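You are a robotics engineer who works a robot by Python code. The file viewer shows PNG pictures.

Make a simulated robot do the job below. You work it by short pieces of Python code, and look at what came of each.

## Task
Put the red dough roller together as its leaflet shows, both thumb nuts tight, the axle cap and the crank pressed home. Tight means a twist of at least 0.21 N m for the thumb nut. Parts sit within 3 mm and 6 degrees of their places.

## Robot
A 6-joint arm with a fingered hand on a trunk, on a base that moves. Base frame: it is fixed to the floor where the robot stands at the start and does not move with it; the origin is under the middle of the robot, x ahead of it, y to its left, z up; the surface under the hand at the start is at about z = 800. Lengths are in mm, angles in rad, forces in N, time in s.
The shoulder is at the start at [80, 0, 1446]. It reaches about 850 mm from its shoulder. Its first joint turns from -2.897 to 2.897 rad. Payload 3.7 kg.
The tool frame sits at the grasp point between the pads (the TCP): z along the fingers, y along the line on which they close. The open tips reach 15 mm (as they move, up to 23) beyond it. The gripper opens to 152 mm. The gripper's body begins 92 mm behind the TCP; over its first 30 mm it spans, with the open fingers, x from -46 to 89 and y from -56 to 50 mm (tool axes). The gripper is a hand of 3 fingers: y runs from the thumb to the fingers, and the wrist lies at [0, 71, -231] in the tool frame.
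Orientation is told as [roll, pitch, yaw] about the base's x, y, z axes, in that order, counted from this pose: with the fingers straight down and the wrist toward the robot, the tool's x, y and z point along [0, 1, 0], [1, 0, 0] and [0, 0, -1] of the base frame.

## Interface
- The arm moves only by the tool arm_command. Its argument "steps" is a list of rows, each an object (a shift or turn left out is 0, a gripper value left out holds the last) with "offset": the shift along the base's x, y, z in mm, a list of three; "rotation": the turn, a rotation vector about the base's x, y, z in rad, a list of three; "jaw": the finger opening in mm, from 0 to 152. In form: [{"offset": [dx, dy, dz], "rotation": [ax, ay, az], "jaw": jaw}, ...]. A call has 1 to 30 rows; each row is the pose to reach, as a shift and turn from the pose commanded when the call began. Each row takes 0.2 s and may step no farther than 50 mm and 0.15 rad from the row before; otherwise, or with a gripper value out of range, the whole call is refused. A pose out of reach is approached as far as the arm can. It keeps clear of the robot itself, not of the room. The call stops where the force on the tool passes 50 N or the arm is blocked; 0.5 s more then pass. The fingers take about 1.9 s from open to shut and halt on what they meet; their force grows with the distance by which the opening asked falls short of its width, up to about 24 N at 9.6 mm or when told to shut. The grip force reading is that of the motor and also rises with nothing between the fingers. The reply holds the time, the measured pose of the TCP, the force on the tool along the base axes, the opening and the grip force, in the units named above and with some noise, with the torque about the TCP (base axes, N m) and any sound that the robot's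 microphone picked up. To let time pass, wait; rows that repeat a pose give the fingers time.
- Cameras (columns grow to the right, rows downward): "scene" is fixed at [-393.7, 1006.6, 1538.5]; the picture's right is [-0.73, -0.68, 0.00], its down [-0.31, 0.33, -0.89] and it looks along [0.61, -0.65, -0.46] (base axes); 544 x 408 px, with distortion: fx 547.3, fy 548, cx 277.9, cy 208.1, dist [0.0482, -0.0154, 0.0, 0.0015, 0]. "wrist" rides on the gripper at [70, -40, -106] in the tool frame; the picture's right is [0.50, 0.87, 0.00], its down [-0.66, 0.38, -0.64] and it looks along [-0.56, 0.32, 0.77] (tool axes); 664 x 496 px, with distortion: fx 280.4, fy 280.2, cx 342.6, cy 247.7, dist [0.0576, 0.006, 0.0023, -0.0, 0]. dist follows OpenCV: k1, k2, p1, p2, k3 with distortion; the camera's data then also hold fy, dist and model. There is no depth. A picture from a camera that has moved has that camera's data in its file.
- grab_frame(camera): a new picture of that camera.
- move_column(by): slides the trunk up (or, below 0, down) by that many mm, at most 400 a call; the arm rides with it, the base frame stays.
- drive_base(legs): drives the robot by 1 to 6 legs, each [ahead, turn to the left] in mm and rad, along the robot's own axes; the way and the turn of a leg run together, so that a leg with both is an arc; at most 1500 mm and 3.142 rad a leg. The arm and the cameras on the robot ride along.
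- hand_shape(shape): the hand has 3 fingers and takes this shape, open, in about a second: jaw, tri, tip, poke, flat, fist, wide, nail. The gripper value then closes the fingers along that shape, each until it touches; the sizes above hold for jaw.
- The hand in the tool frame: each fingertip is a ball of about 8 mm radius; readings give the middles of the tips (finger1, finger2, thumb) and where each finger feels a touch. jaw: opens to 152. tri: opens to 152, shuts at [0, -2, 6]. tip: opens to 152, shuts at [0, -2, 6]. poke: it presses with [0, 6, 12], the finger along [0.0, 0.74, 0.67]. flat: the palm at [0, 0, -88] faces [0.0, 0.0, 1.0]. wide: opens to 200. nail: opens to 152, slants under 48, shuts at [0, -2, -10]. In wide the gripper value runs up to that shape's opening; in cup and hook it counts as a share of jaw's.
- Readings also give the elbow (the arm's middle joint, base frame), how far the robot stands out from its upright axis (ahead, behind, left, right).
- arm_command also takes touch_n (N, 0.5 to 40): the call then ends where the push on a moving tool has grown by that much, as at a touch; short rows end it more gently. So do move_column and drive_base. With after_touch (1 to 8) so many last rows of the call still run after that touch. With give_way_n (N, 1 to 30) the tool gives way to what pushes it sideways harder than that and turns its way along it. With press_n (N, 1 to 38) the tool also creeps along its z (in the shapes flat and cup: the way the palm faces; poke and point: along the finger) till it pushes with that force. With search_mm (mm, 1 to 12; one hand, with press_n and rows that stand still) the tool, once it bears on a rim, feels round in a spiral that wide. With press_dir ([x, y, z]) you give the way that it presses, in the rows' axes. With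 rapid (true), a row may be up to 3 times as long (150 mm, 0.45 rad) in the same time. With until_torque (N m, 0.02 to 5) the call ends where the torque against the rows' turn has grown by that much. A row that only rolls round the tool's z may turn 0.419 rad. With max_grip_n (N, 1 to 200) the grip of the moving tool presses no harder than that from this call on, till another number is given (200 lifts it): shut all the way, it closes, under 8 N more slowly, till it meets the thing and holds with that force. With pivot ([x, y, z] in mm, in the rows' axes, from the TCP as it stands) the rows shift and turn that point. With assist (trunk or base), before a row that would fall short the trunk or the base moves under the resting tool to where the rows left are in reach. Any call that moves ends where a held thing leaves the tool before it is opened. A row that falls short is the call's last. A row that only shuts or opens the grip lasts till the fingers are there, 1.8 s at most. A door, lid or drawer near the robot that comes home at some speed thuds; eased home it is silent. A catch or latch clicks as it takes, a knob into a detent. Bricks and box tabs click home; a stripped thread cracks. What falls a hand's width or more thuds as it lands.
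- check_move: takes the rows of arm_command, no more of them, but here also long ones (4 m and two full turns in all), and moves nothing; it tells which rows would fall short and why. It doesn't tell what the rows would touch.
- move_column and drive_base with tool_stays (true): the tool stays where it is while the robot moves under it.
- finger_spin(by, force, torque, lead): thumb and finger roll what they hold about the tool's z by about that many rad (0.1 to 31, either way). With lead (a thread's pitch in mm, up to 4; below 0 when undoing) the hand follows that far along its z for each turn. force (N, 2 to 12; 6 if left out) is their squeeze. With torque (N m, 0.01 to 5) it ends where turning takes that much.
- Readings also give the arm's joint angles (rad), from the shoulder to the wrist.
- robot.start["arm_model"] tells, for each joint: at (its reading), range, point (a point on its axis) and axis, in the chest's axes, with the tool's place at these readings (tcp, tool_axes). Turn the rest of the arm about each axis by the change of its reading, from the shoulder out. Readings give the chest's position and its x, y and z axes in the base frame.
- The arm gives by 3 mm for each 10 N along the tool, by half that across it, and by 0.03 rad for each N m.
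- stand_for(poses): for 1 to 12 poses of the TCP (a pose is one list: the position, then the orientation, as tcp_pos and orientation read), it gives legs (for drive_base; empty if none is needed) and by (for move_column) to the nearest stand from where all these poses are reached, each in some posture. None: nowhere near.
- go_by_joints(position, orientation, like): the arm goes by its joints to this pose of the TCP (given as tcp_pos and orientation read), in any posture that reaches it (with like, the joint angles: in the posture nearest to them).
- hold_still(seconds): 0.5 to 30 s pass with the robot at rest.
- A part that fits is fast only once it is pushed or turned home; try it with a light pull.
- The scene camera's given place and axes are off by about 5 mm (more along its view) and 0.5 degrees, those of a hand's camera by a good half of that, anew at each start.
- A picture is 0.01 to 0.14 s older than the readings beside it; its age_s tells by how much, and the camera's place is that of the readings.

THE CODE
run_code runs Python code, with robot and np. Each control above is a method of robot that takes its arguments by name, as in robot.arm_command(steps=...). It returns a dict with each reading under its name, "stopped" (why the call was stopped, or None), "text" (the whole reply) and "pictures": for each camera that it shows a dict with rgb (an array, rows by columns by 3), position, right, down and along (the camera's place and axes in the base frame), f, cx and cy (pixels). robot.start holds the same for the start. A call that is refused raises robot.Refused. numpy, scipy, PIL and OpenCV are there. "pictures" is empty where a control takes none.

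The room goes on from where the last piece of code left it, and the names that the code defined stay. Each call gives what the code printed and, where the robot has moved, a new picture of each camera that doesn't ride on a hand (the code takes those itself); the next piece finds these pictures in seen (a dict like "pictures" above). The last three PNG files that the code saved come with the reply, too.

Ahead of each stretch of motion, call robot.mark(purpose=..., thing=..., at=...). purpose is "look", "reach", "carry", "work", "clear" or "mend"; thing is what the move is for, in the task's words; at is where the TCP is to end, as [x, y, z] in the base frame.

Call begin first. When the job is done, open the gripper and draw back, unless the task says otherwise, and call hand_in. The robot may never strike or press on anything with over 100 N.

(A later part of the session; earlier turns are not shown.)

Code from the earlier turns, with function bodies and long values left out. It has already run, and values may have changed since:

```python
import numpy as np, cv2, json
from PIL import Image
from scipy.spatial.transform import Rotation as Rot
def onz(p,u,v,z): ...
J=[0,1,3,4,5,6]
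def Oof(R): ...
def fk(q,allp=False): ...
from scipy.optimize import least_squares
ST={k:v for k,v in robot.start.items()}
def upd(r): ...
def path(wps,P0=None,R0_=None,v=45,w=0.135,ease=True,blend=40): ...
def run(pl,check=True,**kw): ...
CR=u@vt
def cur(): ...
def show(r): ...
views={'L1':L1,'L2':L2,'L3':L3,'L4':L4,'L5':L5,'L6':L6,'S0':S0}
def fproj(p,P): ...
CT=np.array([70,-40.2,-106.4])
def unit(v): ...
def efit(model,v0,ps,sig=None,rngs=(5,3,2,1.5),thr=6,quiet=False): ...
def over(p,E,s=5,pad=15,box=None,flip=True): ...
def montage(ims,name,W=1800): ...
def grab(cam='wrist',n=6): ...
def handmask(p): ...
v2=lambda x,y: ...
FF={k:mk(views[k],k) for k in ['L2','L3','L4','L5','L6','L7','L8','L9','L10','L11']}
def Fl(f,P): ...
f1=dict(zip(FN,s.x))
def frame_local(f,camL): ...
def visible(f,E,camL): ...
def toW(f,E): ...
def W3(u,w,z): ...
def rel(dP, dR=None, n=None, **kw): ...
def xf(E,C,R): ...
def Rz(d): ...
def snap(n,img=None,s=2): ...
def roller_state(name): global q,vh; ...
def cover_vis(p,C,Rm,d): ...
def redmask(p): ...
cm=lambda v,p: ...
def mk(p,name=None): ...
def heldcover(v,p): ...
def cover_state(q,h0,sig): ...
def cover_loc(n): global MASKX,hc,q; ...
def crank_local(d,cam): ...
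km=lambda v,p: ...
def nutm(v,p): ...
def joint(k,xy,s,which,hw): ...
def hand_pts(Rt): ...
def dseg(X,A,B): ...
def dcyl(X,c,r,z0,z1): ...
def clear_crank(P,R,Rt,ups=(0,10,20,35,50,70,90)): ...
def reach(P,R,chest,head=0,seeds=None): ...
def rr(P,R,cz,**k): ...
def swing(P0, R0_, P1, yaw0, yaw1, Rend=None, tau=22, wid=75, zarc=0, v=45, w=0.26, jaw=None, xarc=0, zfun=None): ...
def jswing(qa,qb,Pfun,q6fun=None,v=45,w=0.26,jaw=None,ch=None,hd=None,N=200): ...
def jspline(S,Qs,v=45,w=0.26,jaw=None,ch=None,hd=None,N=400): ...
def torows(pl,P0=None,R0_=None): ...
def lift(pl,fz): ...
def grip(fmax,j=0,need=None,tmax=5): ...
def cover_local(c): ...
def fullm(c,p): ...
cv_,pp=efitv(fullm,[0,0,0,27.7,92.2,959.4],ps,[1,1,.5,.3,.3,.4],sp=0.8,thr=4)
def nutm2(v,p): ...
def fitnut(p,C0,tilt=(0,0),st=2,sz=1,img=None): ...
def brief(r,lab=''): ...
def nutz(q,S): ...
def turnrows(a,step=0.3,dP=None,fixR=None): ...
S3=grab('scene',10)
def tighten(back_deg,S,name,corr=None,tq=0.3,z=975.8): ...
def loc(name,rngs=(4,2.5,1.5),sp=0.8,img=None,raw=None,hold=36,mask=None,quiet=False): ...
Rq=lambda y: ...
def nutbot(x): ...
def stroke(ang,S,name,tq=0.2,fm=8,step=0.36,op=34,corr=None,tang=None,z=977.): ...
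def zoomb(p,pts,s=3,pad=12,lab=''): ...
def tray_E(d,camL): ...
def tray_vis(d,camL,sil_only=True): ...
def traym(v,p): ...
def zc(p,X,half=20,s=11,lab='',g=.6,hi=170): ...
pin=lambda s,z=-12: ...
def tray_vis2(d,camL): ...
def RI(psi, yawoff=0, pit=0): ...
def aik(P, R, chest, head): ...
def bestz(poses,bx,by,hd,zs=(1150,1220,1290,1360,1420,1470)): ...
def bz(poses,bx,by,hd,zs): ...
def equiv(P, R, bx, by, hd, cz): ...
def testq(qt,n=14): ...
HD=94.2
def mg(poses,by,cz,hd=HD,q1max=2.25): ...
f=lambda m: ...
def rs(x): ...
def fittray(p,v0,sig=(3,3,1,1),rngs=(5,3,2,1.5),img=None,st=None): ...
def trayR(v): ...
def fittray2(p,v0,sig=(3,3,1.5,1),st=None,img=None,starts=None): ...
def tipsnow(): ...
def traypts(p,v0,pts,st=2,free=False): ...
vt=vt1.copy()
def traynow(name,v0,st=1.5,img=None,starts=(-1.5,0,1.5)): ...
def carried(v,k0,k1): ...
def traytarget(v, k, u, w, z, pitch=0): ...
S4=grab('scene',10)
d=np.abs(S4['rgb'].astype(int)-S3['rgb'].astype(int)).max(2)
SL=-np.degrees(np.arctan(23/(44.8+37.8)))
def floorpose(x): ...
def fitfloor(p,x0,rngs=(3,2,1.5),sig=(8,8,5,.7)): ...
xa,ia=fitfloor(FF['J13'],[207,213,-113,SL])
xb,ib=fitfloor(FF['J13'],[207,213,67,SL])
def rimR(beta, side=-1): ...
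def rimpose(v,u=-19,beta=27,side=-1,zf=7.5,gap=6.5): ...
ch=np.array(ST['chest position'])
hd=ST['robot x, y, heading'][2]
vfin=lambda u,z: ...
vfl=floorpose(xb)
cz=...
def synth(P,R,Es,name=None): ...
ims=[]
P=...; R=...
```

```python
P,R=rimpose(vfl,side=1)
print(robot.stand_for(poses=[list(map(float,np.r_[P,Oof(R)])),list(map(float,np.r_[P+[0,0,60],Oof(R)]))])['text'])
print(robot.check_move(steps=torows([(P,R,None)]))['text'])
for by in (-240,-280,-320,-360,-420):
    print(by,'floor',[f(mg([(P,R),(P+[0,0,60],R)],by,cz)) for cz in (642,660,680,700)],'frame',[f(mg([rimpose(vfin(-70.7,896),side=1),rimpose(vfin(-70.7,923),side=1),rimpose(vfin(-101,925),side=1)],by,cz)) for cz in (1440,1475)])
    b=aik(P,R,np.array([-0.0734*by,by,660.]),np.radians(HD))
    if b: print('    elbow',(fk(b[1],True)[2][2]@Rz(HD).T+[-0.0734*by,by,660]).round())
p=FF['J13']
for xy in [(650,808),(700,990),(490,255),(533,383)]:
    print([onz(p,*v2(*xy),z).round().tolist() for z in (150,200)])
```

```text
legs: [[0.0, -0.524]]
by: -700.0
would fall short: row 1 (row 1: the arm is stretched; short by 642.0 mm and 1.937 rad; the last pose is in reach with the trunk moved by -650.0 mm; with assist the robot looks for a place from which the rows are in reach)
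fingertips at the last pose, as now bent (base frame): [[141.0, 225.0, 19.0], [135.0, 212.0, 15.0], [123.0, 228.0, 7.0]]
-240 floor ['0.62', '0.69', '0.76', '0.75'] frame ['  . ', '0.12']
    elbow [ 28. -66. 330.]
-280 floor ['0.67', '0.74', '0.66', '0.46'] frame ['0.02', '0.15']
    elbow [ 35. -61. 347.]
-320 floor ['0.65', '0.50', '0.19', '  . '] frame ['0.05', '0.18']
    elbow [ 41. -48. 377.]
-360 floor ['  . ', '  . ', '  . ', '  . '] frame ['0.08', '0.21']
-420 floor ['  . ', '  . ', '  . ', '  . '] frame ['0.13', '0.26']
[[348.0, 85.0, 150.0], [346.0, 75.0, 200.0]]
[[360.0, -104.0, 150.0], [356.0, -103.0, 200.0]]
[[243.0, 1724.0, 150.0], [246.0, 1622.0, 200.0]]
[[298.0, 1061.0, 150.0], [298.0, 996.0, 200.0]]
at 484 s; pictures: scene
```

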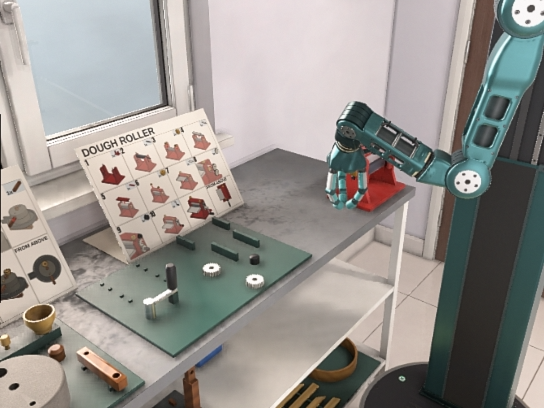

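```python
chb=np.array([20.,-262,700.]);hb=np.radians(94.2)
Ppre=P-R[:,2]*20+[0,0,60]
qb=aik(Ppre,R,chb,hb)[1];print(qb[J],aik(P,R,chb,hb))
qa=np.array(ST['joint angles']);ch=np.array(ST['chest position'])
mid=(qa+qb)/2;mid[0]=0.55;mid[1]=0.1;mid[3]=1.8;mid[5]=-1.6
pl=jspline([0,.5,1],[qa,mid,qb],jaw=22)
for P_,R_,_ in pl:
    H=hand_pts(40);X=H[:,:3]@R_.T+P_;dtab=np.maximum(330-0.0734*X[:,1]-X[:,0],X[:,2]-830)-H[:,3];print(P_.round(),round(dtab.min()),end=' | ')
print(len(pl));print(robot.check_move(steps=torows(pl))['text'])
```

```text
[ 0.2   0.21  1.31  0.15 -1.2   1.81] (np.float64(0.7794906492780115), array([ 0.22,  0.33,  0.  ,  0.81,  0.2 , -0.84,  1.7 ]))
[321.  14. 927.] 81 | [323.  46. 925.] 77 | [322.  88. 924.] 73 | [319. 132. 924.] 72 | [312. 175. 926.] 71 | [302. 219. 930.] 70 | [289. 259. 934.] 69 | [273. 298. 936.] 67 | [258. 325. 935.] 62 | [243. 341. 928.] 59 | [227. 350. 914.] 81 | [208. 352. 894.] 63 | [187. 348. 871.] 83 | [163. 340. 845.] 114 | [137. 328. 820.] 134 | [117. 319. 804.] 149 | [109. 315. 798.] 156 | 17
every row is in reach
fingertips at the last pose, as now bent (base frame): [[116.0, 319.0, 797.0], [111.0, 307.0, 794.0], [99.0, 322.0, 786.0]]
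at 484 s; pictures: scene
```

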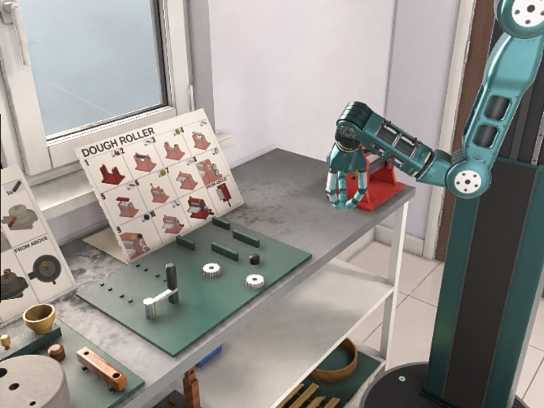

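```python
robot.mark(purpose='mend',thing='tray',at=P.round().tolist())
r=robot.hand_shape(shape='jaw');upd(r)
r=run(pl,rapid=True)
if r is not None and not r['stopped']:
    r=robot.drive_base(legs=[[-88,-0.024]]);show(r);print(r['robot x, y, heading'])
    r=robot.move_column(by=-380);show(r)
    snap('K0','w.png',2)
```

```text
t 489.4 stop None Pcam [109.5  316.33 796.56] Ocam [ 16.96 -25.85 -30.91] P [108.6, 314.8, 795.5] F [0.3, -0.6, -0.1] T [-0.03, 0.02, 0.04] w 22.1 g 0.1 q [ 0.2   0.22  1.29  0.15 -1.2   1.81] chest [16.5, -171.0, 1401.4]
t 490.9 stop None Pcam [127.19 222.47 796.4 ] Ocam [ 17.13 -25.81 -32.08] P [128.2, 222.6, 795.3] F [0.7, -0.4, -0.1] T [0.02, 0.03, 0.04] w 22.1 g 0.2 q [ 0.2   0.22  1.29  0.15 -1.2   1.81] chest [25.3, -263.7, 1400.8]
[23.3, -260.5, 1.643]
t 496.0 stop None Pcam [128.36 224.43 416.21] Ocam [ 17.   -25.9  -32.14] P [127.8, 224.1, 415.5] F [-0.1, 0.8, 0.8] T [0.0, 0.02, 0.01] w 22.1 g 0.0 q [ 0.2   0.22  1.3   0.15 -1.2   1.81] chest [23.7, -260.4, 1020.4]
at 496 s; pictures: scene, w.png
```

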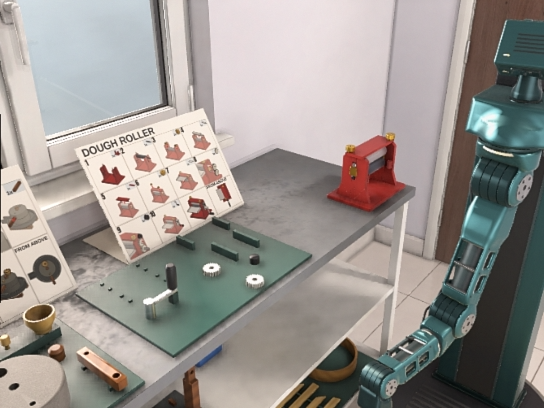

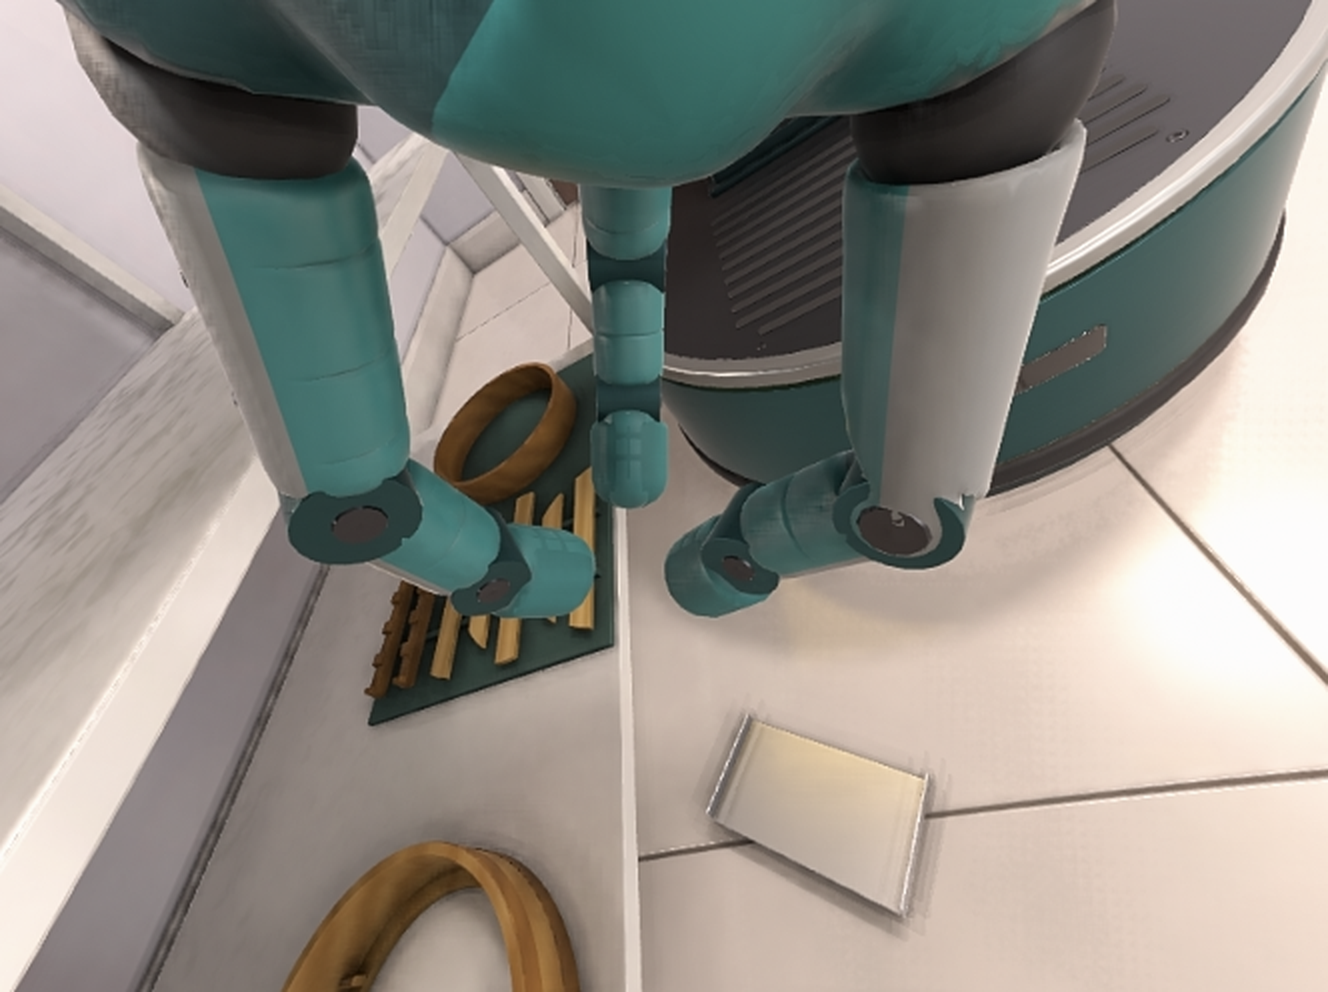

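```python
xk,ia=fitfloor(FF['K0'],xb,rngs=(4,3,2,1.5))
r=robot.move_column(by=-322);show(r)
snap('K1','w.png',2)
xk1,ib=fitfloor(FF['K1'],xk,rngs=(5,3,2,1.5));montage([ia,ib],'a.png')
```

```text
fit [204.78 209.91  65.59 -15.5 ] 
  sd [0.14 0.09 0.11 0.34] n 60 med px 0.16 inl 0.90
t 500.4 stop None Pcam [128.92 225.78  95.5 ] Ocam [ 17.02 -25.76 -32.12] P [127.3, 224.2, 94.4] F [-0.3, -0.1, 0.3] T [-0.02, 0.0, -0.02] w 22.1 g 0.0 q [ 0.2   0.22  1.29  0.15 -1.19  1.81] chest [23.8, -259.8, 700.9]
fit [209.18 209.45  65.44 -13.46] 
  sd [0.12 0.07 0.06 0.17] n 57 med px 0.19 inl 0.74
at 500 s; pictures: scene, w.png, a.png
```

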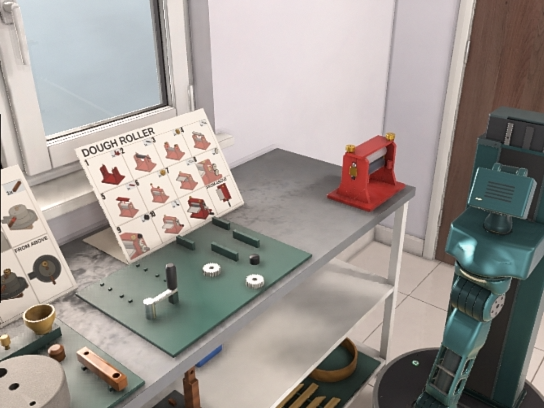

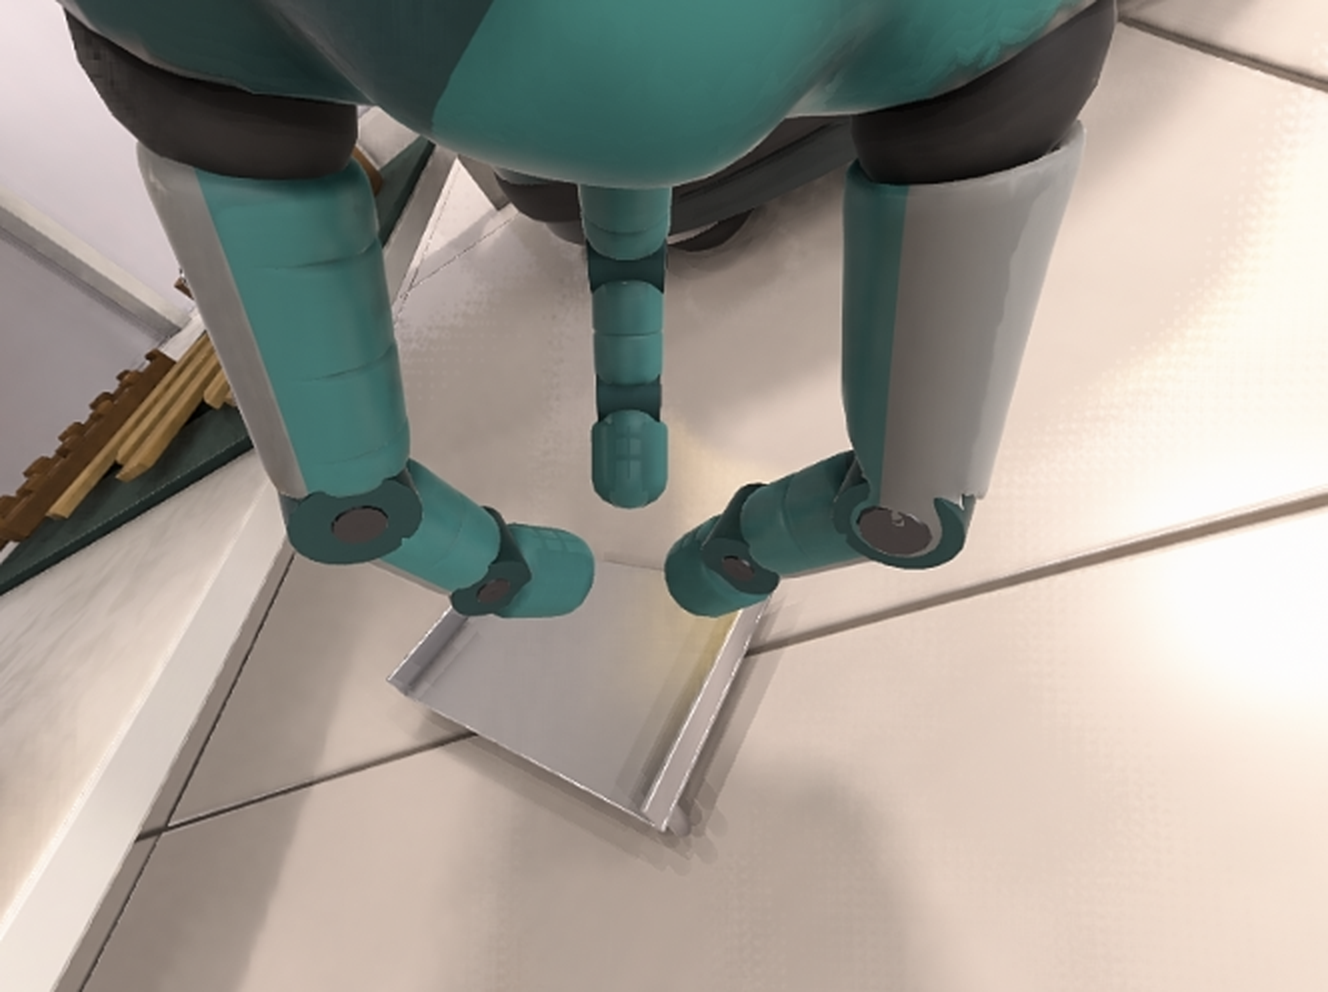

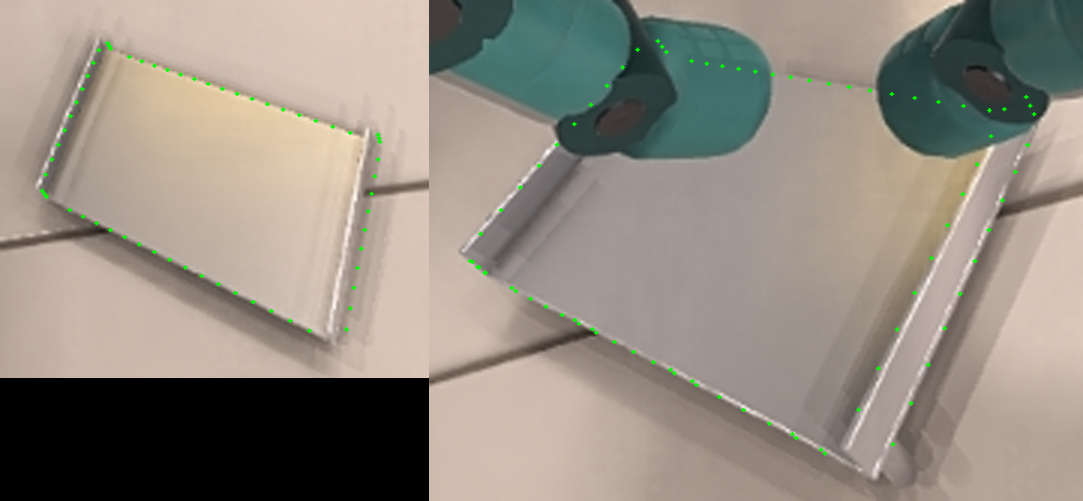

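```python
def tiles(k,cs,half=22,s=10,lo=None):
    ims=[]
    for xy in cs:
        u,v=[int(round(a)) for a in v2(*xy)];im=cv2.copyMakeBorder(views[k]['rgb'],60,60,60,60,cv2.BORDER_CONSTANT)
        c=im[v+60-half:v+61+half,u+60-half:u+61+half].astype(np.float32);a,b=np.percentile(c,[1,99.5]);c=np.clip((c-a)/(b-a),0,1)*255
        c=cv2.resize(c,None,fx=s,fy=s,interpolation=cv2.INTER_CUBIC)[::-1,::-1].clip(0,255).astype(np.uint8).copy();cv2.putText(c,'%s %d %d'%(k,u,v),(3,14),0,.5,(255,0,0),1);ims.append(c)
    return ims
montage(tiles('K1',[(400,682),(662,822),(755,612),(630,565)]),'a.png',W=1810)
```

```text
at 500 s; pictures: a.png
```

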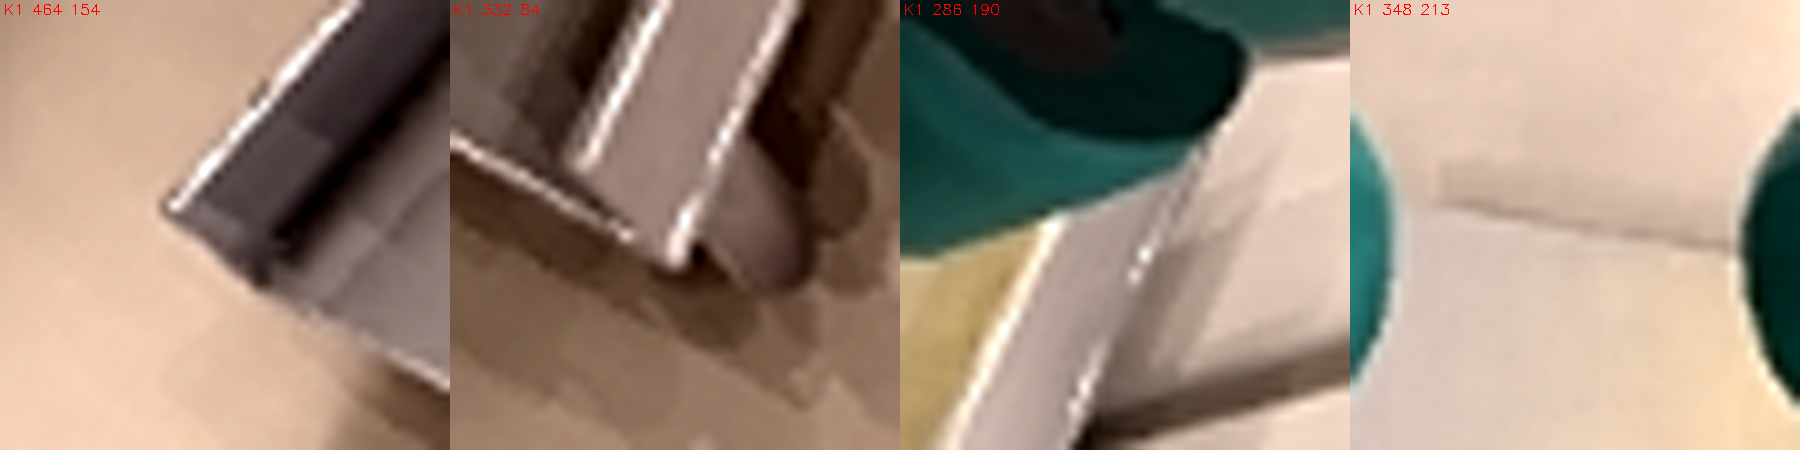

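```python
def tp(c,x,y,half=22,s=10): return (c[0]+half-(x/s-.5),c[1]+half-(y/s-.5))
def traypl(p,v0,pts,lines,pri=(10,10,5,5,3,3)):
    a,b,t,h,tw=vt[4:9];D=dict(a=a,b=b,t=t,h=h,tw=tw);v0=np.array(v0,float)
    def rs(x):
        R=trayR(x);pr=lambda k:fproj(p,x[:3]+R@np.array(eval(k,{},D)))[0];r=[(pr(k)-uv)/.5 for k,uv in pts.items()]
        for (k1,k2),us in lines.items():
            A=np.array(eval(k1,{},D));B=np.array(eval(k2,{},D));C=fproj(p,x[:3]+(A+np.linspace(0,1,60)[:,None]*(B-A))@R.T)
            for u in us:
                i=min(np.argmin(np.linalg.norm(C-u,axis=1)),58);n=unit([-(C[i+1]-C[i])[1],(C[i+1]-C[i])[0]]);r.append([(np.array(u)-C[i])@n/.5])
        return np.r_[np.concatenate(r),(x-v0)/np.array(pri)]
    s=least_squares(rs,v0,loss='soft_l1');print('pl',s.x,'max px %.1f'%(np.abs(s.fun[:-6]).max()*.5),'sd',np.sqrt(np.diag(np.linalg.inv(s.jac.T@s.jac))));return s.x
c0,c1,c2,c3=(464,154),(332,84),(286,190),(348,213)
vk1=traypl(FF['K1'],floorpose(xk),{'a,-b+tw/2,h':tp(c0,170,210),'a,-b,-t':tp(c0,258,288),'a,b,h':tp(c1,140,172),'a,b,-t':tp(c1,230,268)},
 {('-a,b,h','a,b,h'):[tp(c1,212,5),tp(c2,157,222),tp(c2,50,440)],('-a,b,-t','a,b,-t'):[tp(c1,325,5),tp(c2,250,250),tp(c2,175,415)],('-a,-b,0','-a,b,0'):[tp(c3,95,205),tp(c3,385,250)],('-a,-b+tw/2,h','a,-b+tw/2,h'):[tp(c0,335,15)],('a,-b,0','a,b,0'):[tp(c1,5,145),tp(c0,445,382)]},pri=(10,10,3,5,.5,1.5))
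print(floorpose(np.r_[vk1[:2],vk1[3],vk1[5]]))
PG,RG_=rimpose(vk1,side=1,u=-18);print(PG)
for Rt_ in (8,14,16,19):
    H=hand_pts(Rt_);X=H[:,:3]@RG_.T+PG;print(Rt_,'floor clearance',(X[:,2]-H[:,3]).min().round(1),'tips in tray',((X[[0,18,36]]-vk1[:3])@trayR(vk1)).round(1).tolist())
```

```text
pl [208.81 209.13  13.77  65.35  -0.33 -13.16] max px 1.8 sd [0.61 0.32 0.72 0.12 0.31 0.34]
[208.81 209.13  12.05  65.35   0.   -13.16]
[135.99 220.54  20.01]
8 floor clearance 2.7 tips in tray [[-11.1, 64.6, 7.5], [-24.9, 64.6, 7.5], [-18.0, 75.3, 2.1]]
14 floor clearance 0.1 tips in tray [[-5.9, 61.9, 8.9], [-30.1, 61.9, 8.9], [-18.0, 80.6, -0.7]]
16 floor clearance -0.8 tips in tray [[-4.1, 61.0, 9.3], [-31.9, 61.0, 9.3], [-18.0, 82.4, -1.6]]
19 floor clearance -2.2 tips in tray [[-1.5, 59.7, 10.0], [-34.5, 59.7, 10.0], [-18.0, 85.1, -2.9]]
at 500 s; pictures: none, as the robot has not moved
```

```python
vk1[4]=0;nrm=trayR(vk1)[:,2]
PG,RG_=rimpose(vk1,side=1,u=-18,beta=21,zf=7.0,gap=6.0)
H=hand_pts(17);X=H[:,:3]@RG_.T+PG;print('floor clearance',(X[:,2]-H[:,3]).min().round(1),'tips in tray',((X[[0,18,36]]-vk1[:3])@trayR(vk1)).round(1).tolist())
pl=path([(PG+nrm*22,RG_,19)],v=25);r=run(pl)
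snap('K2','w.png',2)
montage(tiles('K2',[tuple((np.array([663,495])-fproj(FF['K2'],vk1[:3]+trayR(vk1)@X)[0])*2) for X in ([45,-73,5],[45,73,5],[-45,73,5],[-45,-30,0])]),'a.png',W=1810)
```

```text
floor clearance 0.7 tips in tray [[-3.3, 60.9, 8.6], [-32.7, 60.9, 8.6], [-18.0, 84.7, -0.5]]
t 501.6 stop None Pcam [132.08 215.85  41.97] Ocam [ 14.17 -20.7  -29.85] P [132.8, 214.4, 40.3] F [-0.2, -0.2, 0.0] T [-0.04, -0.02, -0.03] w 19.5 g 0.1 q [ 0.28  0.25  1.06  0.31 -1.03  1.63] chest [23.8, -259.8, 700.9]
at 502 s; pictures: scene, w.png, a.png
```

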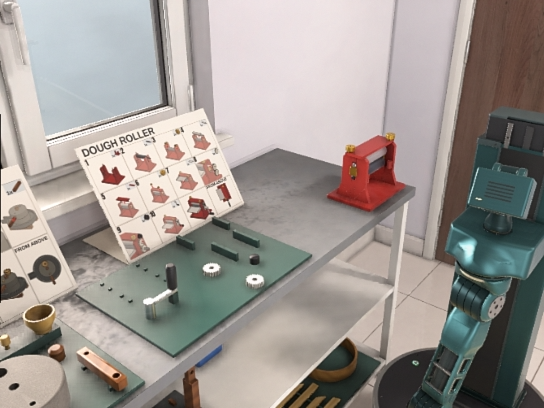

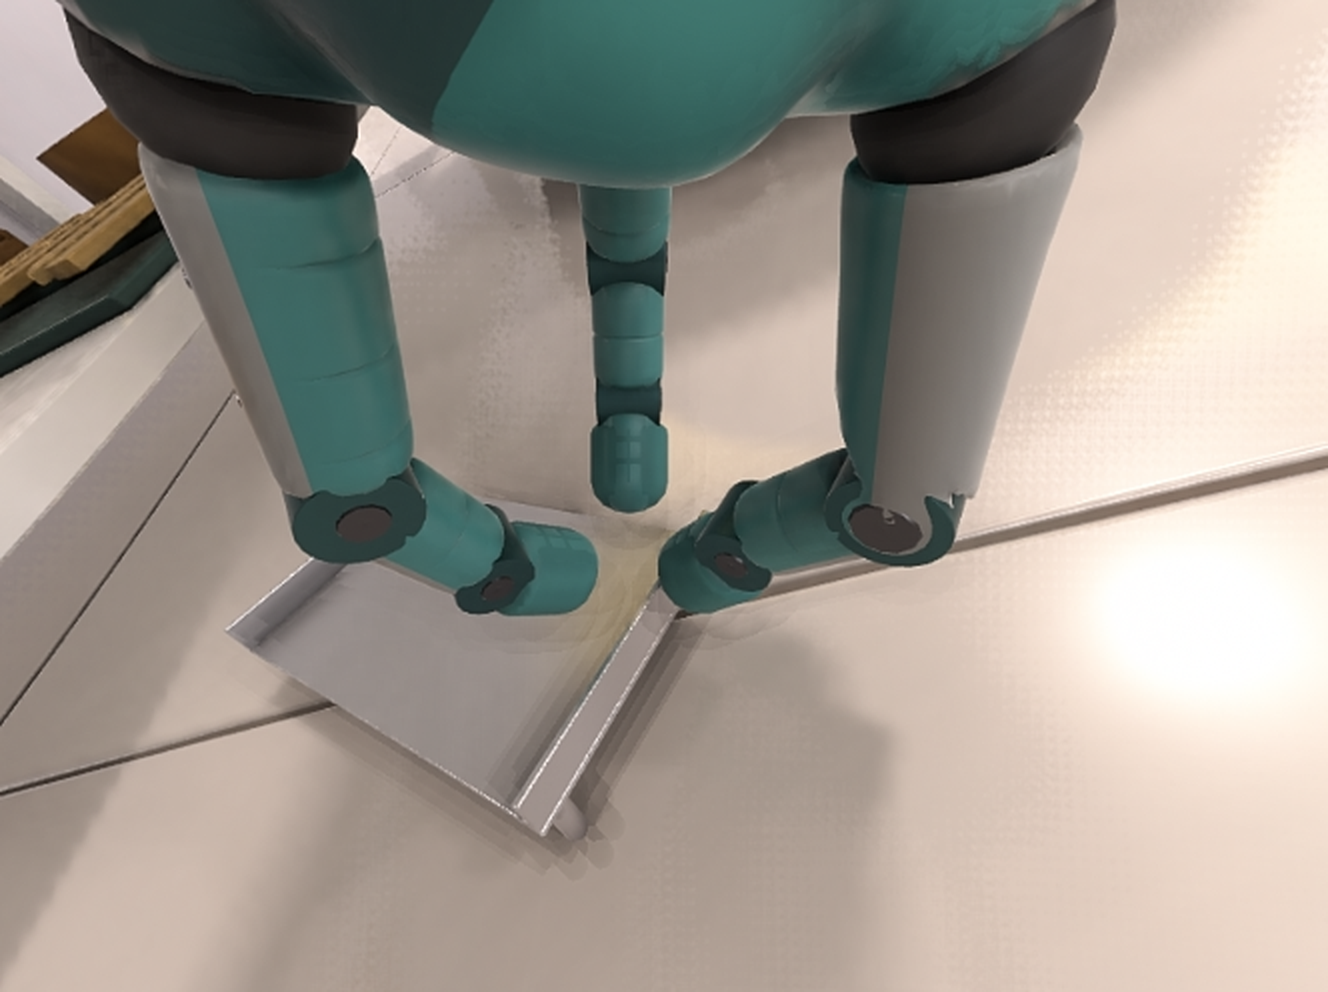

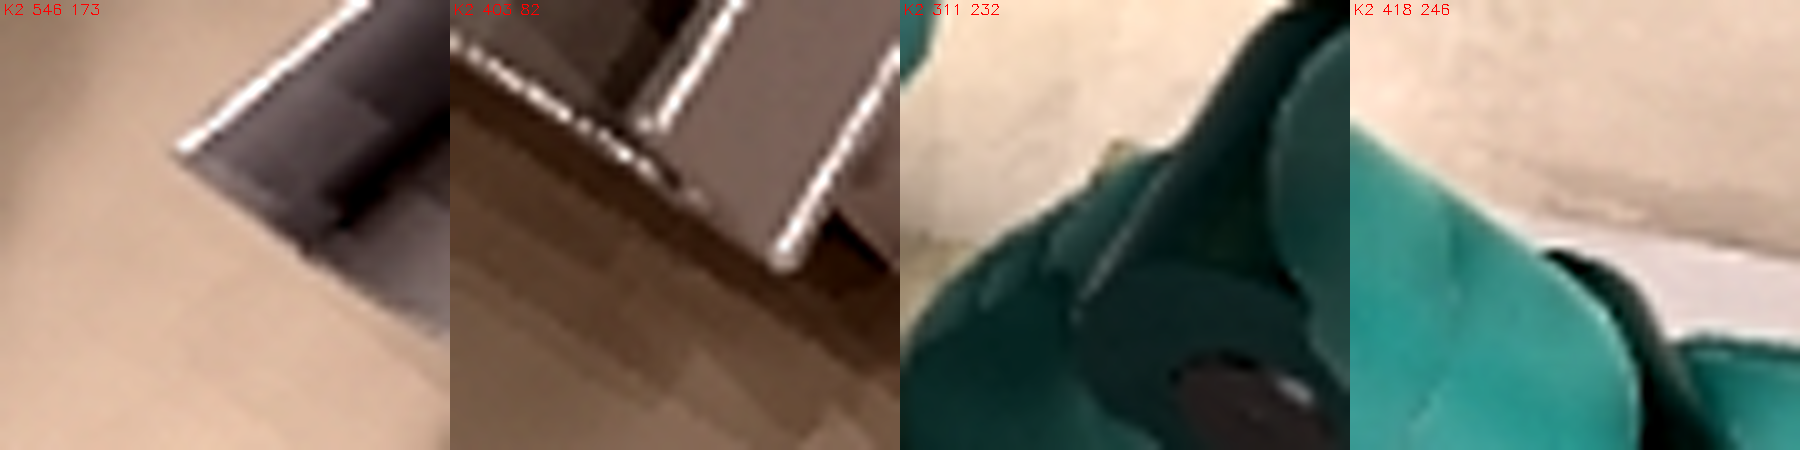

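```python
c0,c1,c2,c3=(546,173),(403,82),(311,232),(418,246)
vk2_=traypl(FF['K2'],vk1,{'a,-b+tw/2,h':tp(c0,180,152),'a,-b,-t':tp(c0,305,255),'a,b,h':tp(c1,208,128),'a,b,-t':tp(c1,330,268),'-a,b-tw,h':tp(c2,212,143)},
 {('-a,b,h','a,b,h'):[tp(c1,285,5),v2(654,589)],('-a,b,-t','a,b,-t'):[tp(c1,445,58),v2(672,620)],('-a,-b,0','-a,b,0'):[tp(c3,180,215),tp(c3,440,257)],('-a,-b+tw/2,h','a,-b+tw/2,h'):[tp(c0,362,3),v2(310,562)],('a,-b,0','a,b,0'):[tp(c1,8,45),v2(400,745)]},pri=(10,10,3,5,.5,1.))
Pt,Rt=FF['K2']['tool'];T=np.array(ST['fingertips'])@Rt.T+Pt;print(((T-vk2_[:3])@trayR(vk2_)).round(1),T[:,2])
```

```text
pl [207.03 208.47  13.74  65.34   0.07 -13.99] max px 1.4 sd [0.39 0.22 0.35 0.12 0.2  0.29]
[[ -2.1  60.8  32.1]
 [-31.8  61.1  30.8]
 [-17.2  86.3  20.6]] [44.43 36.07 29.65]
at 502 s; pictures: none, as the robot has not moved
```

```python
Rr=trayR(vk2_);d=Rr@[-0.5,-0.8,-23.5]
r=rel(d,n=5,touch_n=2.5);print(r['fingertips'])
snap('K3','w.png',2)
Pt,Rt=FF['K3']['tool'];T=np.array(ST['fingertips'])@Rt.T+Pt;print(((T-vk2_[:3])@Rr).round(1),T[:,2])
```

```text
t 503.2 stop stopped in row 5: the force on the tool changed by as much as was asked; the commanded pose now lies on the row's line, as far along as the tool got Pcam [135.28 218.19  22.19] Ocam [ 14.09 -20.75 -29.83] P [134.5, 218.9, 21.5] F [-1.4, -0.4, 1.9] T [-0.03, 0.01, 0.02] w 19.1 g 0.1 q [ 0.29  0.3   0.9   0.34 -0.93  1.58] chest [23.8, -259.9, 700.9]
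   > touch: [-, -, [-5.0, -18.2, 15.3]]
   > stopped in row 5: the force on the tool changed by as much as was asked; the commanded pose now lies on the row's line, as far along as the tool got
[[15.9, 9.3, 5.3], [-14.7, 8.5, 6.1], [0.0, -16.4, 6.6]]
[[ -2.6  58.7  11.4]
 [-33.2  59.2  10.9]
 [-18.6  82.1   1.1]] [24.3  16.32 10.4 ]
at 503 s; pictures: scene, w.png
```

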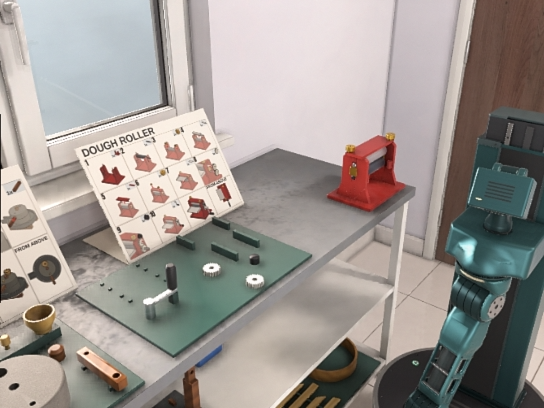

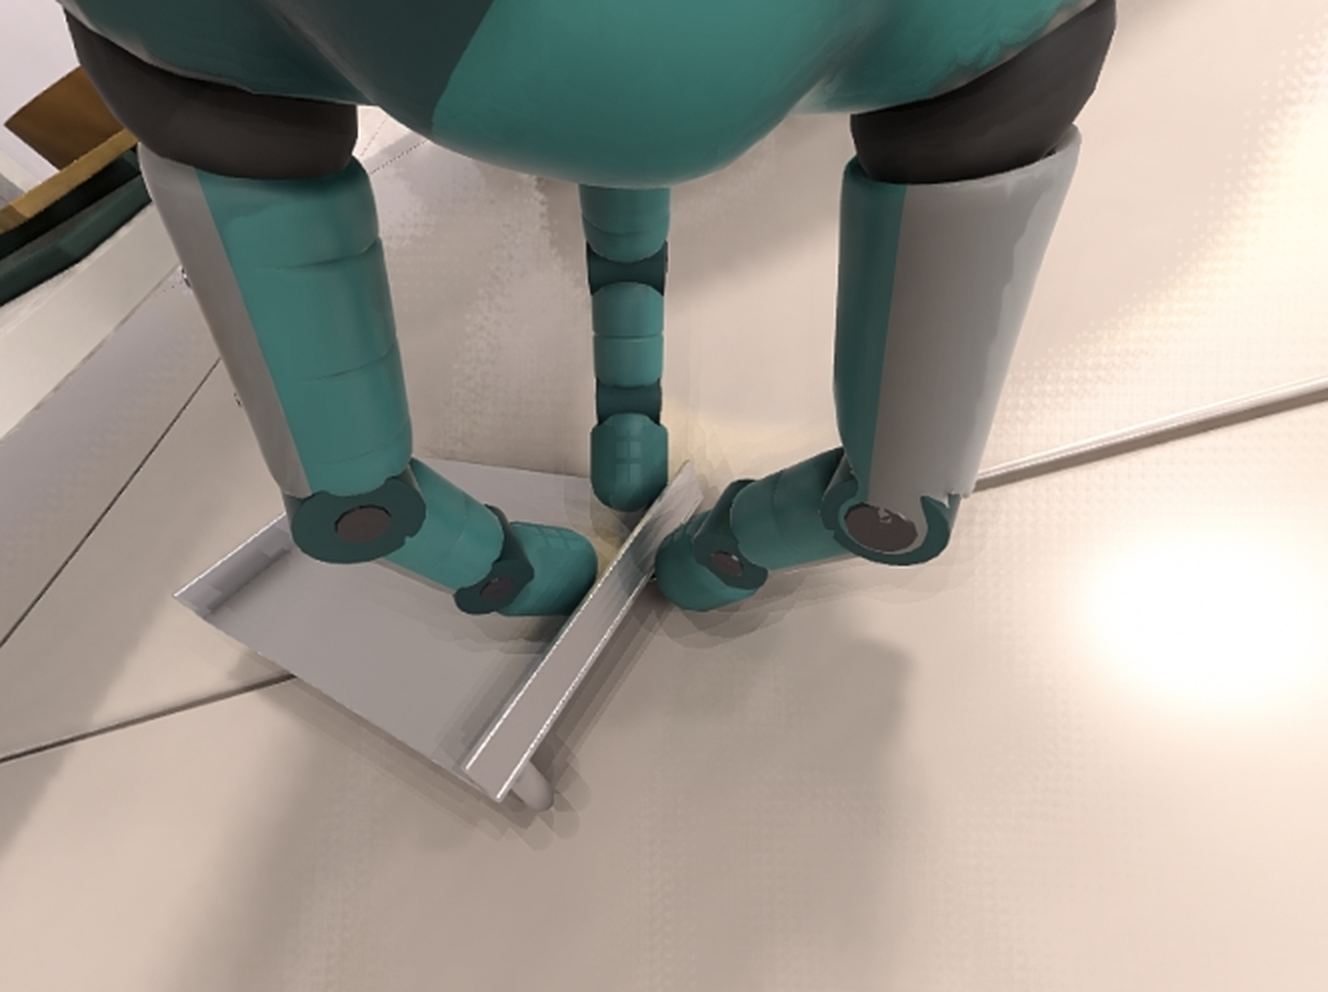

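```python
import inspect
K4=snap('K4','w.png')
print(ST.keys()); print(ST['fingertips'], ST['gripper_width'])
v=vk2_ ; R=trayR(v);Pt,Rt=K4['tool'];tips=np.array(ST['fingertips'])@Rt.T+Pt;print('tips in tray',((tips-v[:3])@R).round(1).tolist(), tips.round(1))
sc=grab('scene');Image.fromarray(sc['rgb']).resize((1088,816),Image.LANCZOS).save('s.png')
```

```text
dict_keys(['stopped', 'text', 'time_s', 'tcp_pos', 'orientation', 'contact_force', 'wrist_torque', 'gripper_width', 'grip_force', 'shape', 'fingertips', 'joint angles', 'elbow', 'trunk travel left (down, up)', 'robot x, y, heading', 'stands out', 'chest position', 'chest axes', 'pictures', 'arm_model', "joints allow a turn about the tool's z of", 'touch', 'mean force', 'stopped in row 8', 'stopped in row 6', 'fingers rolled', 'strokes', 'heard', 'stopped in row 9', 'stopped in row 5'])
[[15.9, 9.3, 5.3], [-14.7, 8.5, 6.1], [0.0, -16.4, 6.6]] 19.1
tips in tray [[-2.6, 58.7, 11.4], [-33.2, 59.2, 10.9], [-18.6, 82.1, 1.1]] [[151.5 228.1  24.3]
 [138.7 201.5  16.3]
 [124.7 226.1  10.4]]
at 503 s; pictures: w.png, s.png
```

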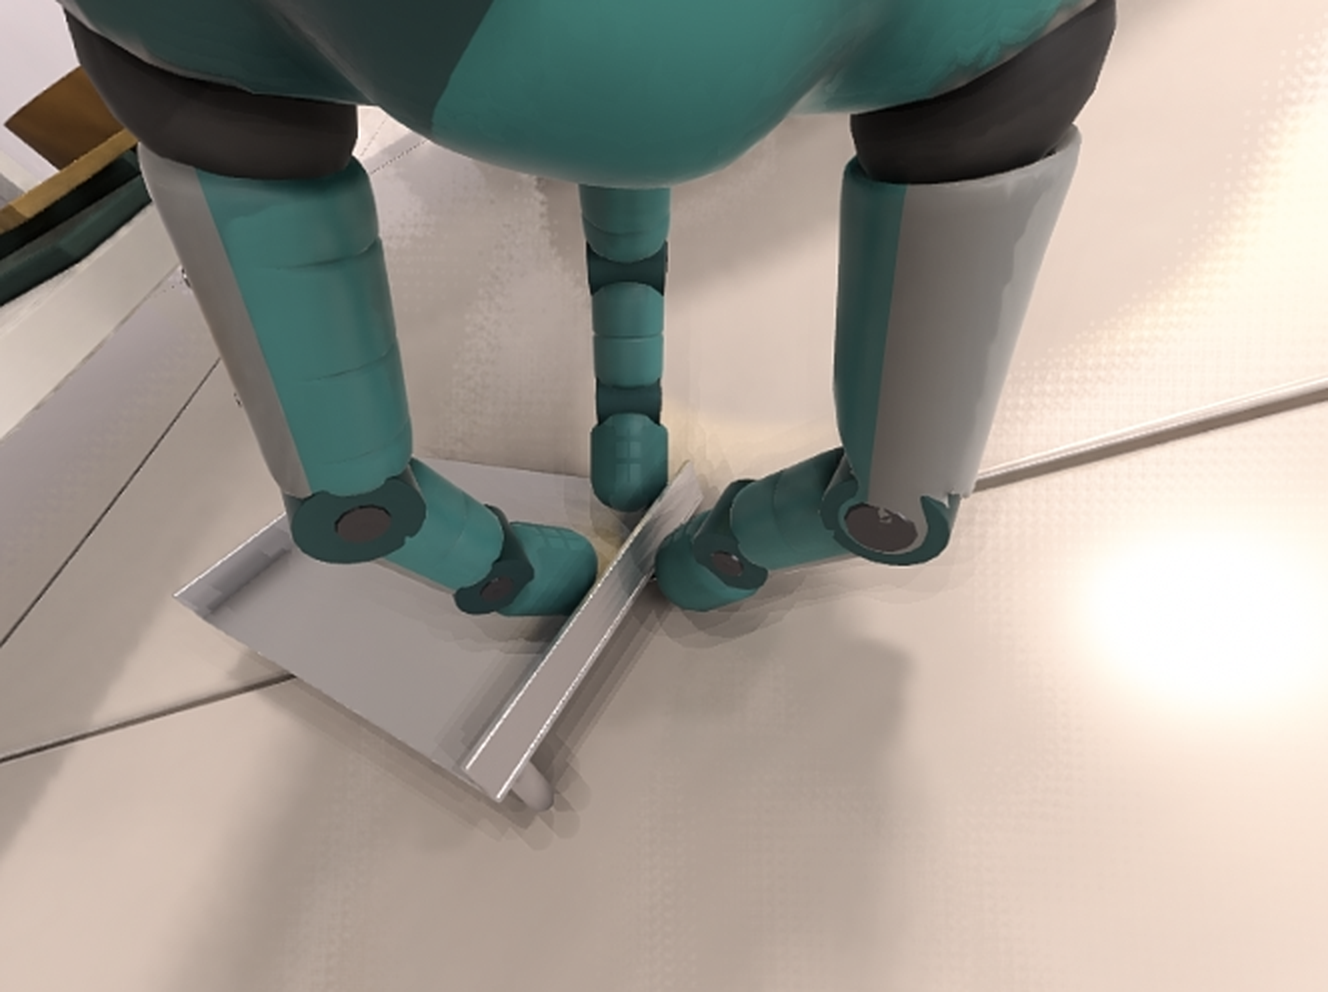

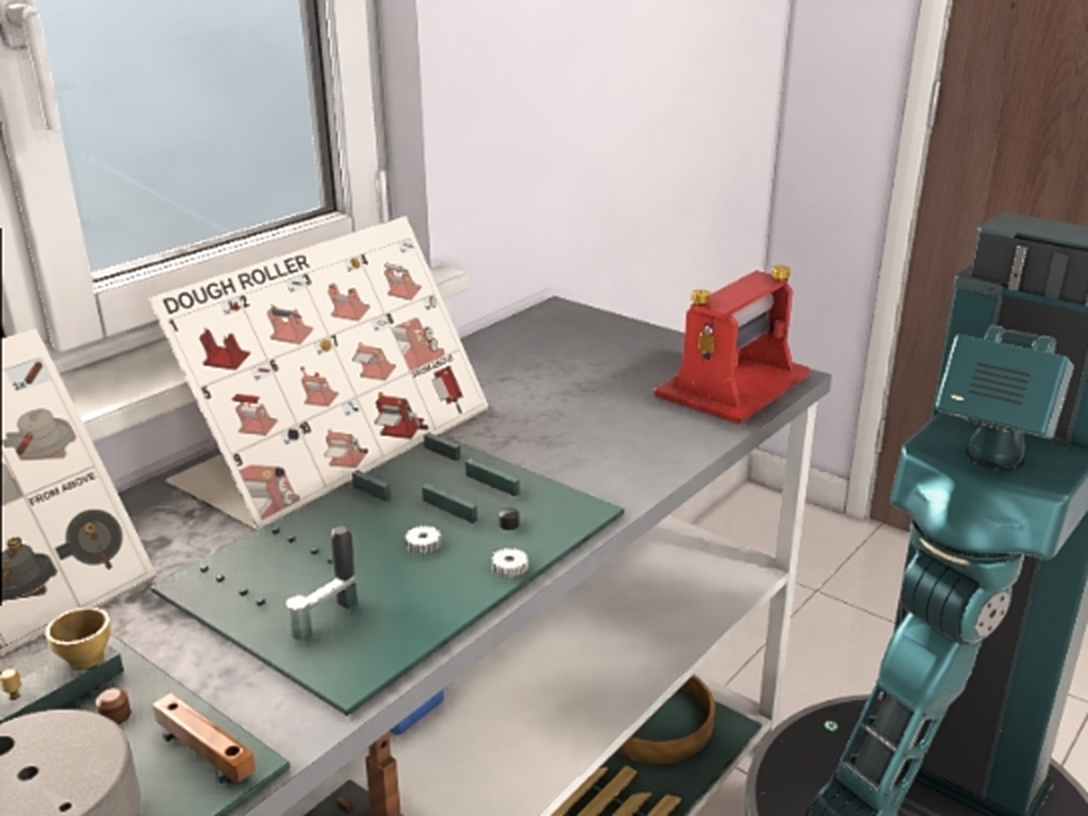

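```python
R=trayR(vk2_);out_=R[:,1]
P,Rt=cur()
robot.mark(purpose='mend',thing='tray',at=(P+1.5*out_+[0,0,-2]).round(1).tolist())
r=robot.arm_command(steps=[{'offset':(1.5*out_).tolist(),'jaw':12},{'offset':(1.5*out_+[0,0,-1]).tolist(),'jaw':12},{'offset':(1.5*out_+[0,0,-2.2]).tolist(),'jaw':12}]);show(r)
K5=snap('K5','w.png');Pt,Rt=K5['tool'];tips=np.array(ST['fingertips'])@Rt.T+Pt;print('tips in tray',((tips-vk2_[:3])@R).round(1).tolist(), tips.round(1), ST.get('touch'))
```

```text
t 504.3 stop None Pcam [133.92 219.34  20.42] Ocam [ 14.18 -20.6  -29.87] P [133.5, 216.8, 21.1] F [-0.3, -0.5, -0.3] T [0.0, 0.02, 0.01] w 13.4 g 5.2 q [ 0.28  0.3   0.89  0.34 -0.92  1.58] chest [23.8, -259.8, 700.9]
   > touch: [[4.3, -0.1, 1.4], [-5.1, 0.0, 3.2], [0.5, -7.1, 6.9]]
tips in tray [[-11.0, 65.4, 9.8], [-25.8, 67.1, 10.4], [-18.9, 81.3, 2.3]] [[142.2 223.8  20.7]
 [134.6 211.4  17.7]
 [125.2 225.2  11.5]] [[4.3, -0.1, 1.4], [-5.1, 0.0, 3.2], [0.5, -7.1, 6.9]]
at 504 s; pictures: scene, w.png
```

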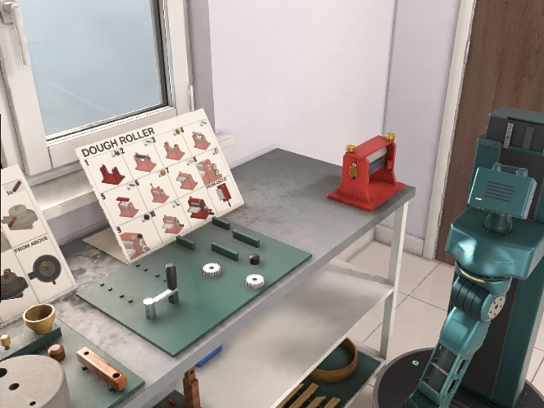

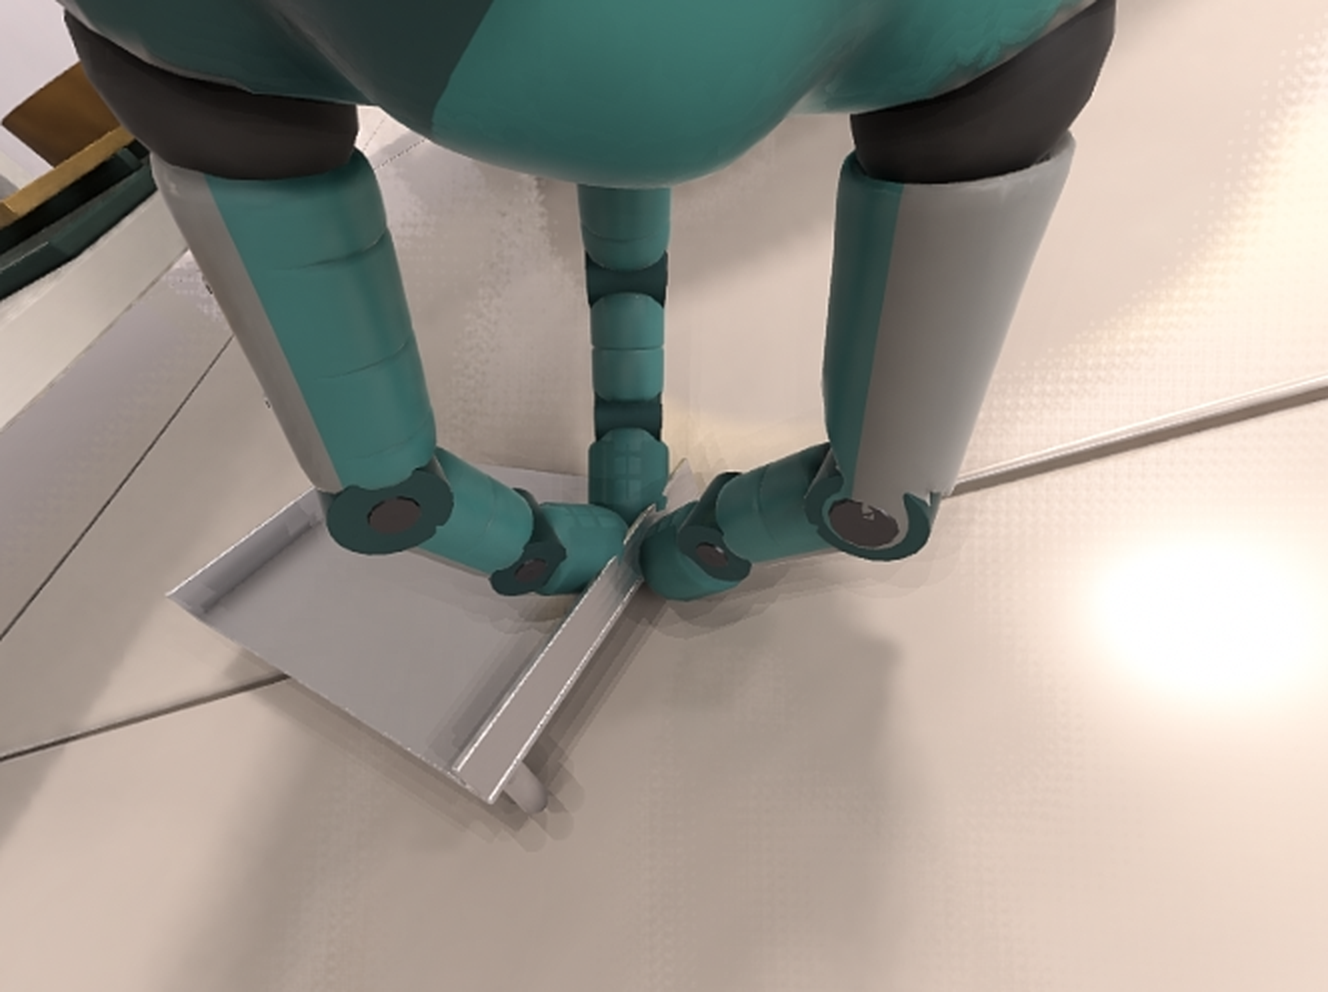

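```python
print(ST['fingertips'])
def drawtray(p,v,name='o.png',s=3,box=None):
    a,b,t,h,tw,pu,pw,pl,pr=vt[4:13];R=trayR(v)
    im=cv2.resize(p['rgb'],None,fx=s,fy=s,interpolation=cv2.INTER_CUBIC).copy()
    L=[]
    for sg in(1,-1):
        L+=[((sg*a,-b,0),(sg*a,b,0)),((-a,sg*b,h),(a,sg*b,h)),((-a,sg*(b-tw),h),(a,sg*(b-tw),h)),((-a,sg*b,-t),(a,sg*b,-t)),((pu,sg*pw,-t),(pu,sg*pw,-t-pl))]
        for s2 in(1,-1): L+=[((s2*a,sg*b,-t),(s2*a,sg*b,h))]
    for A,B in L:
        X=v[:3]+(np.array(A)+np.linspace(0,1,14)[:,None]*(np.array(B)-np.array(A)))@R.T
        for u in fproj(p,X): cv2.circle(im,(int(round((u[0]+.5)*s-.5)),int(round((u[1]+.5)*s-.5))),1,(255,0,0),-1)
    im=im[::-1,::-1]
    if box: im=im[box[1]:box[3],box[0]:box[2]]
    Image.fromarray(im.copy()).save(name)
print(vt)
drawtray(K5,vk2_,'o.png',4,(280,850,1500,1700))
```

```text
[[7.4, 4.7, 3.4], [-7.4, 3.3, 2.4], [-0.4, -12.9, 4.7]]
[496.68 203.34 833.07   4.57  44.8   73.1    1.83  11.77   1.92  37.8   68.65  23.     3.  ]
at 504 s; pictures: o.png
```

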